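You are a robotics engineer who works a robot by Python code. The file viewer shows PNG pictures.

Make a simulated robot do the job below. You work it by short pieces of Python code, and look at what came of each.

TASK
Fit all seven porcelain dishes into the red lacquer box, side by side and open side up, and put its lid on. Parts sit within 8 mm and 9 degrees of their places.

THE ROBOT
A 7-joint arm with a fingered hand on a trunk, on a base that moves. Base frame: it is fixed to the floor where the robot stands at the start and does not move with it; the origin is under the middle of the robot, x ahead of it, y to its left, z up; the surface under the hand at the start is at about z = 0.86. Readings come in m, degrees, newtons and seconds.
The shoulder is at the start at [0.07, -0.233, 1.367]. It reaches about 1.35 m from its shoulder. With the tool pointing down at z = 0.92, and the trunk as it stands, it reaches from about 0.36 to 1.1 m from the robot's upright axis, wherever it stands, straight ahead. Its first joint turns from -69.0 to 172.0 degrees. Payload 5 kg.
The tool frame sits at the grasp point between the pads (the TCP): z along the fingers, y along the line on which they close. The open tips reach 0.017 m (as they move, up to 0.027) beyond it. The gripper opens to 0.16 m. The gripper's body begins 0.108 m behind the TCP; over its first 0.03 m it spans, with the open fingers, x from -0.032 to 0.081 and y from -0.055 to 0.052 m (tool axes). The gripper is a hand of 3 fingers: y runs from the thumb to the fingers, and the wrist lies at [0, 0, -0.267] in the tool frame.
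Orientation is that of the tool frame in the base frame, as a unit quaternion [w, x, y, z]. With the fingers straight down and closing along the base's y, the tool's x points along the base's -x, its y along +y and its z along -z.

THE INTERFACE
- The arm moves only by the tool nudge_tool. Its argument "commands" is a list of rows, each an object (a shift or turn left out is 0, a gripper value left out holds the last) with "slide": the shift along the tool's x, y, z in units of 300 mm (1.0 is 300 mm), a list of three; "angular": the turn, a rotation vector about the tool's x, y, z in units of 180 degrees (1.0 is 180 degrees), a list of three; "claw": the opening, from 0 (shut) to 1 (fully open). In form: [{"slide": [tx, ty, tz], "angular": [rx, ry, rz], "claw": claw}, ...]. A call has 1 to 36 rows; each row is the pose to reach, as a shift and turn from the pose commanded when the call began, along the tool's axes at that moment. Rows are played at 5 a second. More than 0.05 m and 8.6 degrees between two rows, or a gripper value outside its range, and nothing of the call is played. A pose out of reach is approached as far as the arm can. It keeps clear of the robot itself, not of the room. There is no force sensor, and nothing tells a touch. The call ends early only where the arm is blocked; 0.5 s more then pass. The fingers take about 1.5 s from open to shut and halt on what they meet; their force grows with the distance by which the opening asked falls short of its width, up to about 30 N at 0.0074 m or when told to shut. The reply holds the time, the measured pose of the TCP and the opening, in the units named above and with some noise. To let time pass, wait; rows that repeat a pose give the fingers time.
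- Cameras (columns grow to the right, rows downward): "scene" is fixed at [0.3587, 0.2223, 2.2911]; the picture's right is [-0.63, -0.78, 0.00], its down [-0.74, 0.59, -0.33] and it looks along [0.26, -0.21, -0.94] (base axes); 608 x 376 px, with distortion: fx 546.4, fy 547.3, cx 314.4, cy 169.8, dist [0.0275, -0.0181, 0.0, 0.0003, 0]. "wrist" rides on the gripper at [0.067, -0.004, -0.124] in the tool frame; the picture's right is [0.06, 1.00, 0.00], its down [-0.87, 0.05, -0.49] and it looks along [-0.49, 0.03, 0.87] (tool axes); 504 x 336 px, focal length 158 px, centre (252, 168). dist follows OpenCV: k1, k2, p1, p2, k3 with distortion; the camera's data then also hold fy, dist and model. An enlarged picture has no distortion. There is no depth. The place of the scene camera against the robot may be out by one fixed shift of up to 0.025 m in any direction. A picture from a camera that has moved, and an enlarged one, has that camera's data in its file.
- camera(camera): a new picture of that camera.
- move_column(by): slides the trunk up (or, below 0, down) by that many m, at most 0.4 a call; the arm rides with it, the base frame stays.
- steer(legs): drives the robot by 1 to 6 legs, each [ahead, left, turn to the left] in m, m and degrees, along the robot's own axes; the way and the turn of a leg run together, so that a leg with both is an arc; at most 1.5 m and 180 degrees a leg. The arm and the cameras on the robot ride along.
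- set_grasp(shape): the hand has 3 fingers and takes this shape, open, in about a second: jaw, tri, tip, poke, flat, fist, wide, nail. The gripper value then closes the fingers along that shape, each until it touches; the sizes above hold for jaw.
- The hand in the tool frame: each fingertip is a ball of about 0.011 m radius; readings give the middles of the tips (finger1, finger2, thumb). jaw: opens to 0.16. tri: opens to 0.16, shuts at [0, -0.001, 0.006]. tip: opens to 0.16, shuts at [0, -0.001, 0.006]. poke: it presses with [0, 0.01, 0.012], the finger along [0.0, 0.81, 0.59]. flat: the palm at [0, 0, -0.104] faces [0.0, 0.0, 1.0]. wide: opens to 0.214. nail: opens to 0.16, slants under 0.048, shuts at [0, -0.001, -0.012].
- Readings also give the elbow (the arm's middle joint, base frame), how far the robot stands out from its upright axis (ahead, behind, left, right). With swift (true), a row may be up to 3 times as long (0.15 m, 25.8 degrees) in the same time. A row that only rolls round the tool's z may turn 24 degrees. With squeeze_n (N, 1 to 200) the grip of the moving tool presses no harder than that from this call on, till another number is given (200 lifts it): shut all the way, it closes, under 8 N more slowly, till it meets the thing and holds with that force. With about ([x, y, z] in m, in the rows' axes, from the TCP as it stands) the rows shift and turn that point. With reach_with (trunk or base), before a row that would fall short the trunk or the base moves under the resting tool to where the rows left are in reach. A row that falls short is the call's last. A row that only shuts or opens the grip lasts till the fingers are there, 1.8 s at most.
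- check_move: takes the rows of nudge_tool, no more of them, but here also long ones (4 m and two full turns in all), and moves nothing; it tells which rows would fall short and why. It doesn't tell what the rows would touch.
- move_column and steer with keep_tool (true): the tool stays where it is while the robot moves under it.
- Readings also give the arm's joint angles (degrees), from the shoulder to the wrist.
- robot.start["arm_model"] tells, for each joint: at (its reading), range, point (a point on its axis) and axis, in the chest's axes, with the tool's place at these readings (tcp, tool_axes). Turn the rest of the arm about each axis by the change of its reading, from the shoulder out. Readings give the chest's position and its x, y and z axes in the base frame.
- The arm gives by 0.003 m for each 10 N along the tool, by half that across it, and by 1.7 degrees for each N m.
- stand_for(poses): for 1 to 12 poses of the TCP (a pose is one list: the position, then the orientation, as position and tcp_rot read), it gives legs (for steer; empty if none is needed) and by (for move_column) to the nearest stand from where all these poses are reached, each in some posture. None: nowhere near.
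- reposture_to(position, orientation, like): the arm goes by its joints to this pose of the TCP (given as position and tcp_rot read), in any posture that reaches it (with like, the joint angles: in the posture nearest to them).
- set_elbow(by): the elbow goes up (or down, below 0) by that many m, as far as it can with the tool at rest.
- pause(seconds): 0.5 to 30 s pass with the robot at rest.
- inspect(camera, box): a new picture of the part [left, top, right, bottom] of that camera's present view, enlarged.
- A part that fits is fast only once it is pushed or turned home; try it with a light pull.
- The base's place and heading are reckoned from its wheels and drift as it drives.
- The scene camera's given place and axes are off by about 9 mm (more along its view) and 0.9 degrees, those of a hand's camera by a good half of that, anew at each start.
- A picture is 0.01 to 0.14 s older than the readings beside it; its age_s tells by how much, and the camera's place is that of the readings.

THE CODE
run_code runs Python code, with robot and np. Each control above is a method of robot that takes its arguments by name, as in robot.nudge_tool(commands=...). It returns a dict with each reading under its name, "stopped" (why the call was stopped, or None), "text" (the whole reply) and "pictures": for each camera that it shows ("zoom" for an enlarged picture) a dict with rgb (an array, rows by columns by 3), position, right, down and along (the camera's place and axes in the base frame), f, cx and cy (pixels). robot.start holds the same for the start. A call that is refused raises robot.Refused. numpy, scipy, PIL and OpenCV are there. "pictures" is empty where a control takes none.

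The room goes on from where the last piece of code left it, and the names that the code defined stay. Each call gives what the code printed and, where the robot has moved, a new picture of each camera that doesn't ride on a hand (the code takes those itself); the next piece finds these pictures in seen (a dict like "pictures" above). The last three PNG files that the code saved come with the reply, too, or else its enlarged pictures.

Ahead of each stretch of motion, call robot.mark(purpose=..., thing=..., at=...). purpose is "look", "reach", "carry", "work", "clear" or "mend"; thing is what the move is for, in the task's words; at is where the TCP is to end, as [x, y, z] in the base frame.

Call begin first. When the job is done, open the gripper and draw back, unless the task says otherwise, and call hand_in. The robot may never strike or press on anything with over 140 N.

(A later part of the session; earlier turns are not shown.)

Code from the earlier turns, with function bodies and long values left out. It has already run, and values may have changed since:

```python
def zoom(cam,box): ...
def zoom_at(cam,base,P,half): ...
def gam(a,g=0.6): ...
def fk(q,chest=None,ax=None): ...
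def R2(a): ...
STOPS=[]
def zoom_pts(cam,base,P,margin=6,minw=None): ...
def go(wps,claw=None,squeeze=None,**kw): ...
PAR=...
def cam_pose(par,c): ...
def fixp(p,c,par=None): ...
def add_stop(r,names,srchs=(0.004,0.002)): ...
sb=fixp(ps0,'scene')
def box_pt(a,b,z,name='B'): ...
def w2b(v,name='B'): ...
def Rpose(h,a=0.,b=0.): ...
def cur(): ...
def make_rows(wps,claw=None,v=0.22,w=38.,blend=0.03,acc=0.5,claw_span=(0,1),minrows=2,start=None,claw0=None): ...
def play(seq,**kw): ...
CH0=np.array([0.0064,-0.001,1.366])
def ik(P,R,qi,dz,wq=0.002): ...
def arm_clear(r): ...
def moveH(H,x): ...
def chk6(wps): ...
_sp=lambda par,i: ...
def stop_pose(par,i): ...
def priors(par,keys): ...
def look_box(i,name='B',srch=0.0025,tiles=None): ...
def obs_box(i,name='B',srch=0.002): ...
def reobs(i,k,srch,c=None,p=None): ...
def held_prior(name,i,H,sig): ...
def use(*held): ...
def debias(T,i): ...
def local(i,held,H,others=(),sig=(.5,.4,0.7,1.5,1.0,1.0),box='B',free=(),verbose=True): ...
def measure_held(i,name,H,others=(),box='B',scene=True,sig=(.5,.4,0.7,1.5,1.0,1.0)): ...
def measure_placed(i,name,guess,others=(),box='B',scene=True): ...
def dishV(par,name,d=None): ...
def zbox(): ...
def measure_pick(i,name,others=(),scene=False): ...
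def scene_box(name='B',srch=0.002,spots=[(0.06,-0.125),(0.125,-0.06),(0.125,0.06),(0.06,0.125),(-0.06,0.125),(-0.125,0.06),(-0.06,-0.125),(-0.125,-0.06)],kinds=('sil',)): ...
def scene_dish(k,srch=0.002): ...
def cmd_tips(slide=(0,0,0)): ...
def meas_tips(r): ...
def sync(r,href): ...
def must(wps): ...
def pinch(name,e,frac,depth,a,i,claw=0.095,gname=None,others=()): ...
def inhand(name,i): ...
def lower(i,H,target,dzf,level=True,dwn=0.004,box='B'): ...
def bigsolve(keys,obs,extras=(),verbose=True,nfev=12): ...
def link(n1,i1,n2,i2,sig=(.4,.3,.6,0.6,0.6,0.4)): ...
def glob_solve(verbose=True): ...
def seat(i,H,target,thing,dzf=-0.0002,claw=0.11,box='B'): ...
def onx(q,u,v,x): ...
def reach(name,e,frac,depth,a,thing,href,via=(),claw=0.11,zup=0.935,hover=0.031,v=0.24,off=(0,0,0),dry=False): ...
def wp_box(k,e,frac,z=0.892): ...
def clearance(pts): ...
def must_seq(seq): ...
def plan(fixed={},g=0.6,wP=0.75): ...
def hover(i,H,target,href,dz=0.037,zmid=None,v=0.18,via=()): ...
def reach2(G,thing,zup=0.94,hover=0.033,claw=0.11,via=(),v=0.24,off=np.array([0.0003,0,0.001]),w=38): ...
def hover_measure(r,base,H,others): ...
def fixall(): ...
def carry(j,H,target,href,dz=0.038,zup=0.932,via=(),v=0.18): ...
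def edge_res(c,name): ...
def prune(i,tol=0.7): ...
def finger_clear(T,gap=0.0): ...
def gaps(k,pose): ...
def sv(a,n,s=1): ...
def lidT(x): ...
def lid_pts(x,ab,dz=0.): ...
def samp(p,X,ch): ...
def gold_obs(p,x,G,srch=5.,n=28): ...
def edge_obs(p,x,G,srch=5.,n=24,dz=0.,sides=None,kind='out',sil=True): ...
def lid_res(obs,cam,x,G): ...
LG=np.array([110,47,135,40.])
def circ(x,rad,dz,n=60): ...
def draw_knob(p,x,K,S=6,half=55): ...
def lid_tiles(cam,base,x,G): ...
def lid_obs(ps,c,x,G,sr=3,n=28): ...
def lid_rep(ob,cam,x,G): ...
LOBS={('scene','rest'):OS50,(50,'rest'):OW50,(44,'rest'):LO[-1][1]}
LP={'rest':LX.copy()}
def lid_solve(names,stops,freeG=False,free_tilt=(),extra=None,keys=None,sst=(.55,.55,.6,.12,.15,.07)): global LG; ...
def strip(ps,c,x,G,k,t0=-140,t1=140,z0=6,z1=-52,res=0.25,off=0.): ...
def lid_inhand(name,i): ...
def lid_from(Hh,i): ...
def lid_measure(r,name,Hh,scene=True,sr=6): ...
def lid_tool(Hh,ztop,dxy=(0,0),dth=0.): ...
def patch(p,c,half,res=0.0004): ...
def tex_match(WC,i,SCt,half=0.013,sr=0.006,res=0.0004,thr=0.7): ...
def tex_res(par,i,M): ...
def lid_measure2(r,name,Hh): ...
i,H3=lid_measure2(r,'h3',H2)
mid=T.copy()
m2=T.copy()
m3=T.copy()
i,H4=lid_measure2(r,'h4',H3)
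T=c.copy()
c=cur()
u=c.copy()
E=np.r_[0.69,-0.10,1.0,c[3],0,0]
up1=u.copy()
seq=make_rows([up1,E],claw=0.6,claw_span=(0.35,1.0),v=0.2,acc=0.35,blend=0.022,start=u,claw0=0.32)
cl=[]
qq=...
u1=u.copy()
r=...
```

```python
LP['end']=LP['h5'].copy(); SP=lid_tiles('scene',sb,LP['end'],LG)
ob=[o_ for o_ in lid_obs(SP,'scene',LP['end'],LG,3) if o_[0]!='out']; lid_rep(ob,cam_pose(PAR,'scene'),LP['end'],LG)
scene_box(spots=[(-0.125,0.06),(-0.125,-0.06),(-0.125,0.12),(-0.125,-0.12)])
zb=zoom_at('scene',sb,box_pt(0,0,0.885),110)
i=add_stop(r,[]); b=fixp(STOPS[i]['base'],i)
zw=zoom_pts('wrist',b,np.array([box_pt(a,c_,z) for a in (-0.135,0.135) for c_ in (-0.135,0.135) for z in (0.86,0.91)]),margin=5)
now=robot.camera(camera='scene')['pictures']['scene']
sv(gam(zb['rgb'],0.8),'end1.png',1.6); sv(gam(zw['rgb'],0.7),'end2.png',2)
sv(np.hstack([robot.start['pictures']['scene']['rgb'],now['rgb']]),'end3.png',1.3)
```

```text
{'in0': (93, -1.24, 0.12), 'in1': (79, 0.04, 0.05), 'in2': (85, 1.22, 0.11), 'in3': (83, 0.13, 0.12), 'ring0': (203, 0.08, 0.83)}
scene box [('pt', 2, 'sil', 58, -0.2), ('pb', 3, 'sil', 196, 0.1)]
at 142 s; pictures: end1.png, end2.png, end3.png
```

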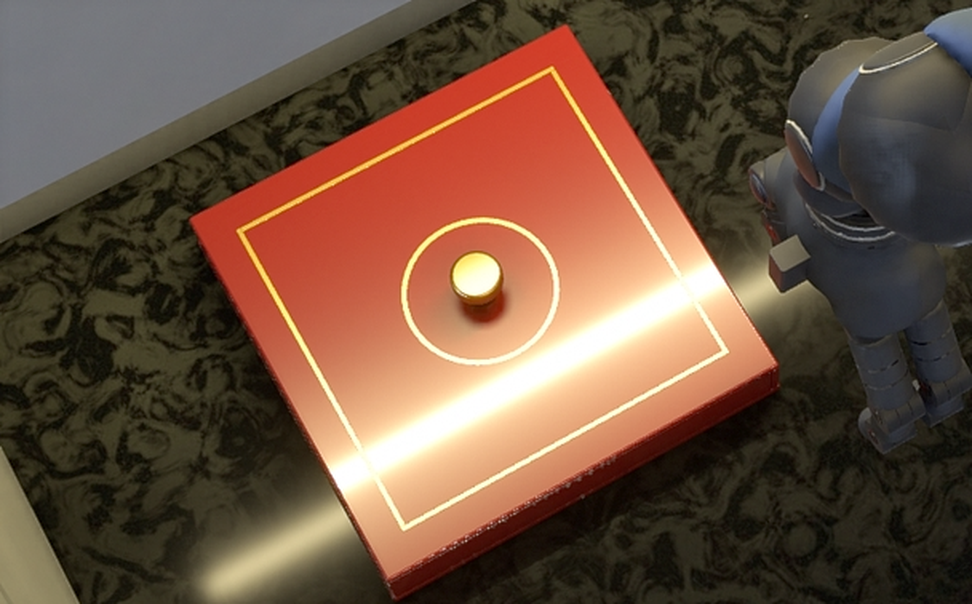

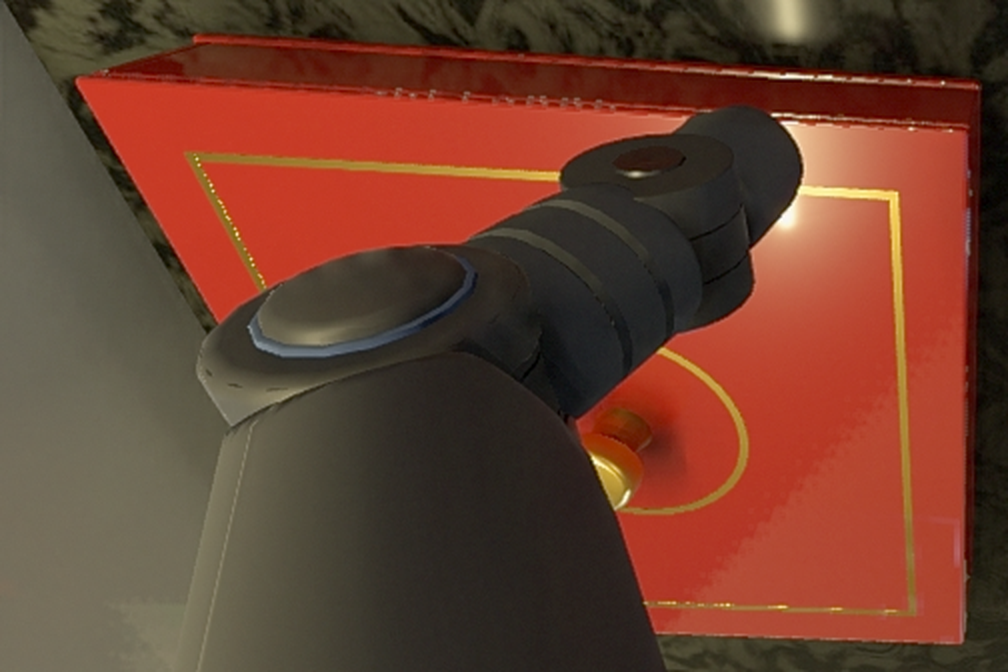

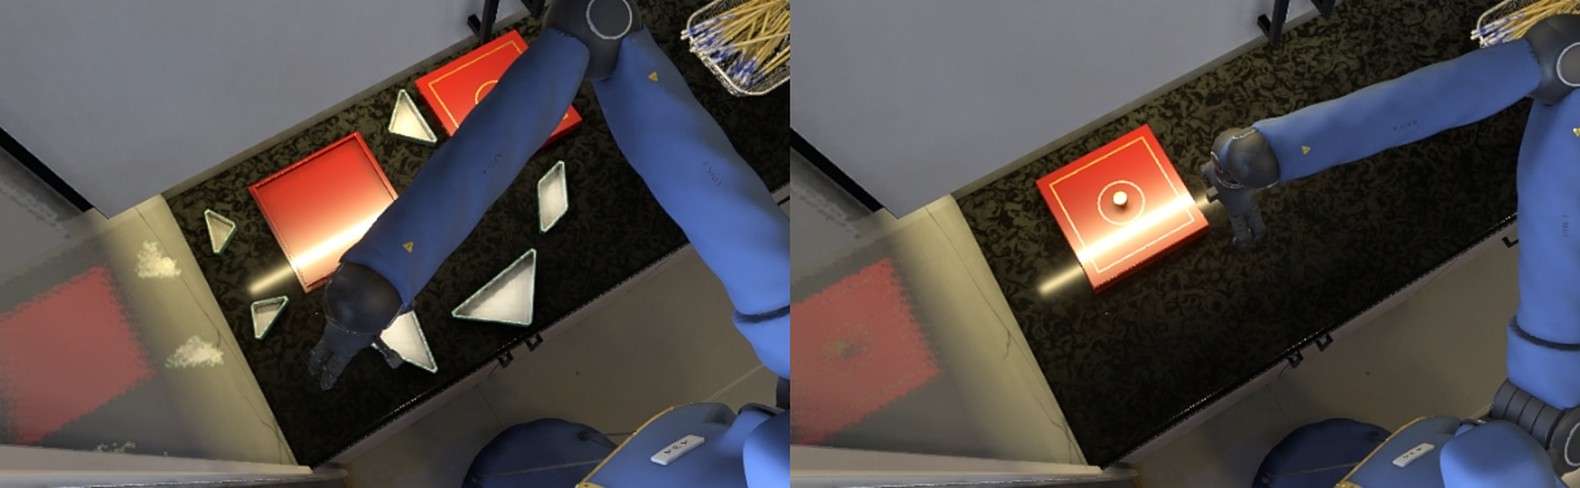

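```python
WP=[zoom('wrist',[u,v,u+126,v+84]) for u in (63,126,189) for v in (84,130,176)]
for s_ in (5,3):
    LOBS[(i,'end')]=[o_ for o_ in lid_obs(WP,i,LP['end'],LG,s_,40) if o_[0]!='out']; LOBS[('scene','end')]=[o_ for o_ in lid_obs(SP,'scene',LP['end'],LG,s_) if o_[0]!='out']
    lid_solve(['end'],[i],free_tilt=['end'],keys=[(i,'end'),('scene','end')],sst=(.7,.7,1.,.15,.15,.1))
print(len(LOBS[(i,'end')]),'in box',w2b(LP['end'][:3]).round(2),'top',LP['end'][3].round(1),'tilt',LP['end'][4:].round(2))
a=robot.start['pictures']['scene']['rgb']; b=now['rgb']
sv(np.vstack([np.hstack([gam(a[0:70,330:608],0.6)]),np.hstack([gam(b[0:70,330:608],0.6)])]),'cmp.png',4)
```

```text
cost 47.6 795
end [ 8.6883e+02  3.5520e+01 -8.8400e+00  9.0891e+02  1.1000e-01  6.0000e-02] +- [0.19 0.08 0.03 0.51 0.1  0.07]
st 58 [-0.81 -0.53  1.72  0.16 -0.05  0.05] +- [0.19 0.26 0.67 0.08 0.1  0.04]
cost 18.0 823
end [ 8.6885e+02  3.5510e+01 -8.8400e+00  9.0886e+02  1.2000e-01  5.0000e-02] +- [0.19 0.08 0.03 0.51 0.09 0.07]
st 58 [-0.75 -0.58  1.99  0.11 -0.    0.05] +- [0.19 0.25 0.67 0.08 0.1  0.04]
278 in box [-2.27 -0.2  -0.02] top 908.9 tilt [0.12 0.05]
at 142 s; pictures: cmp.png
```

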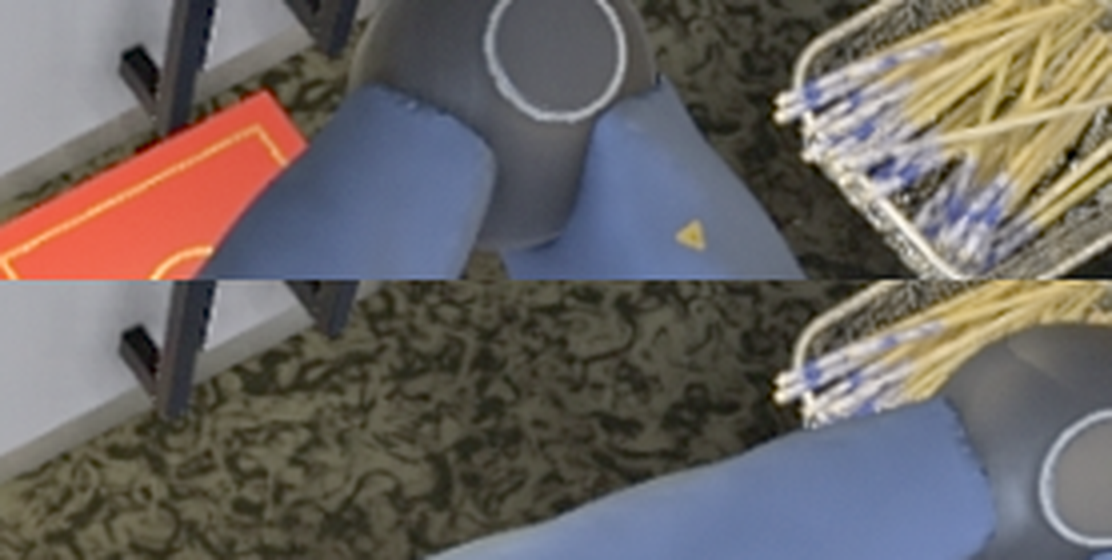

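Request:
hand_in()

```text
Handed in.
```

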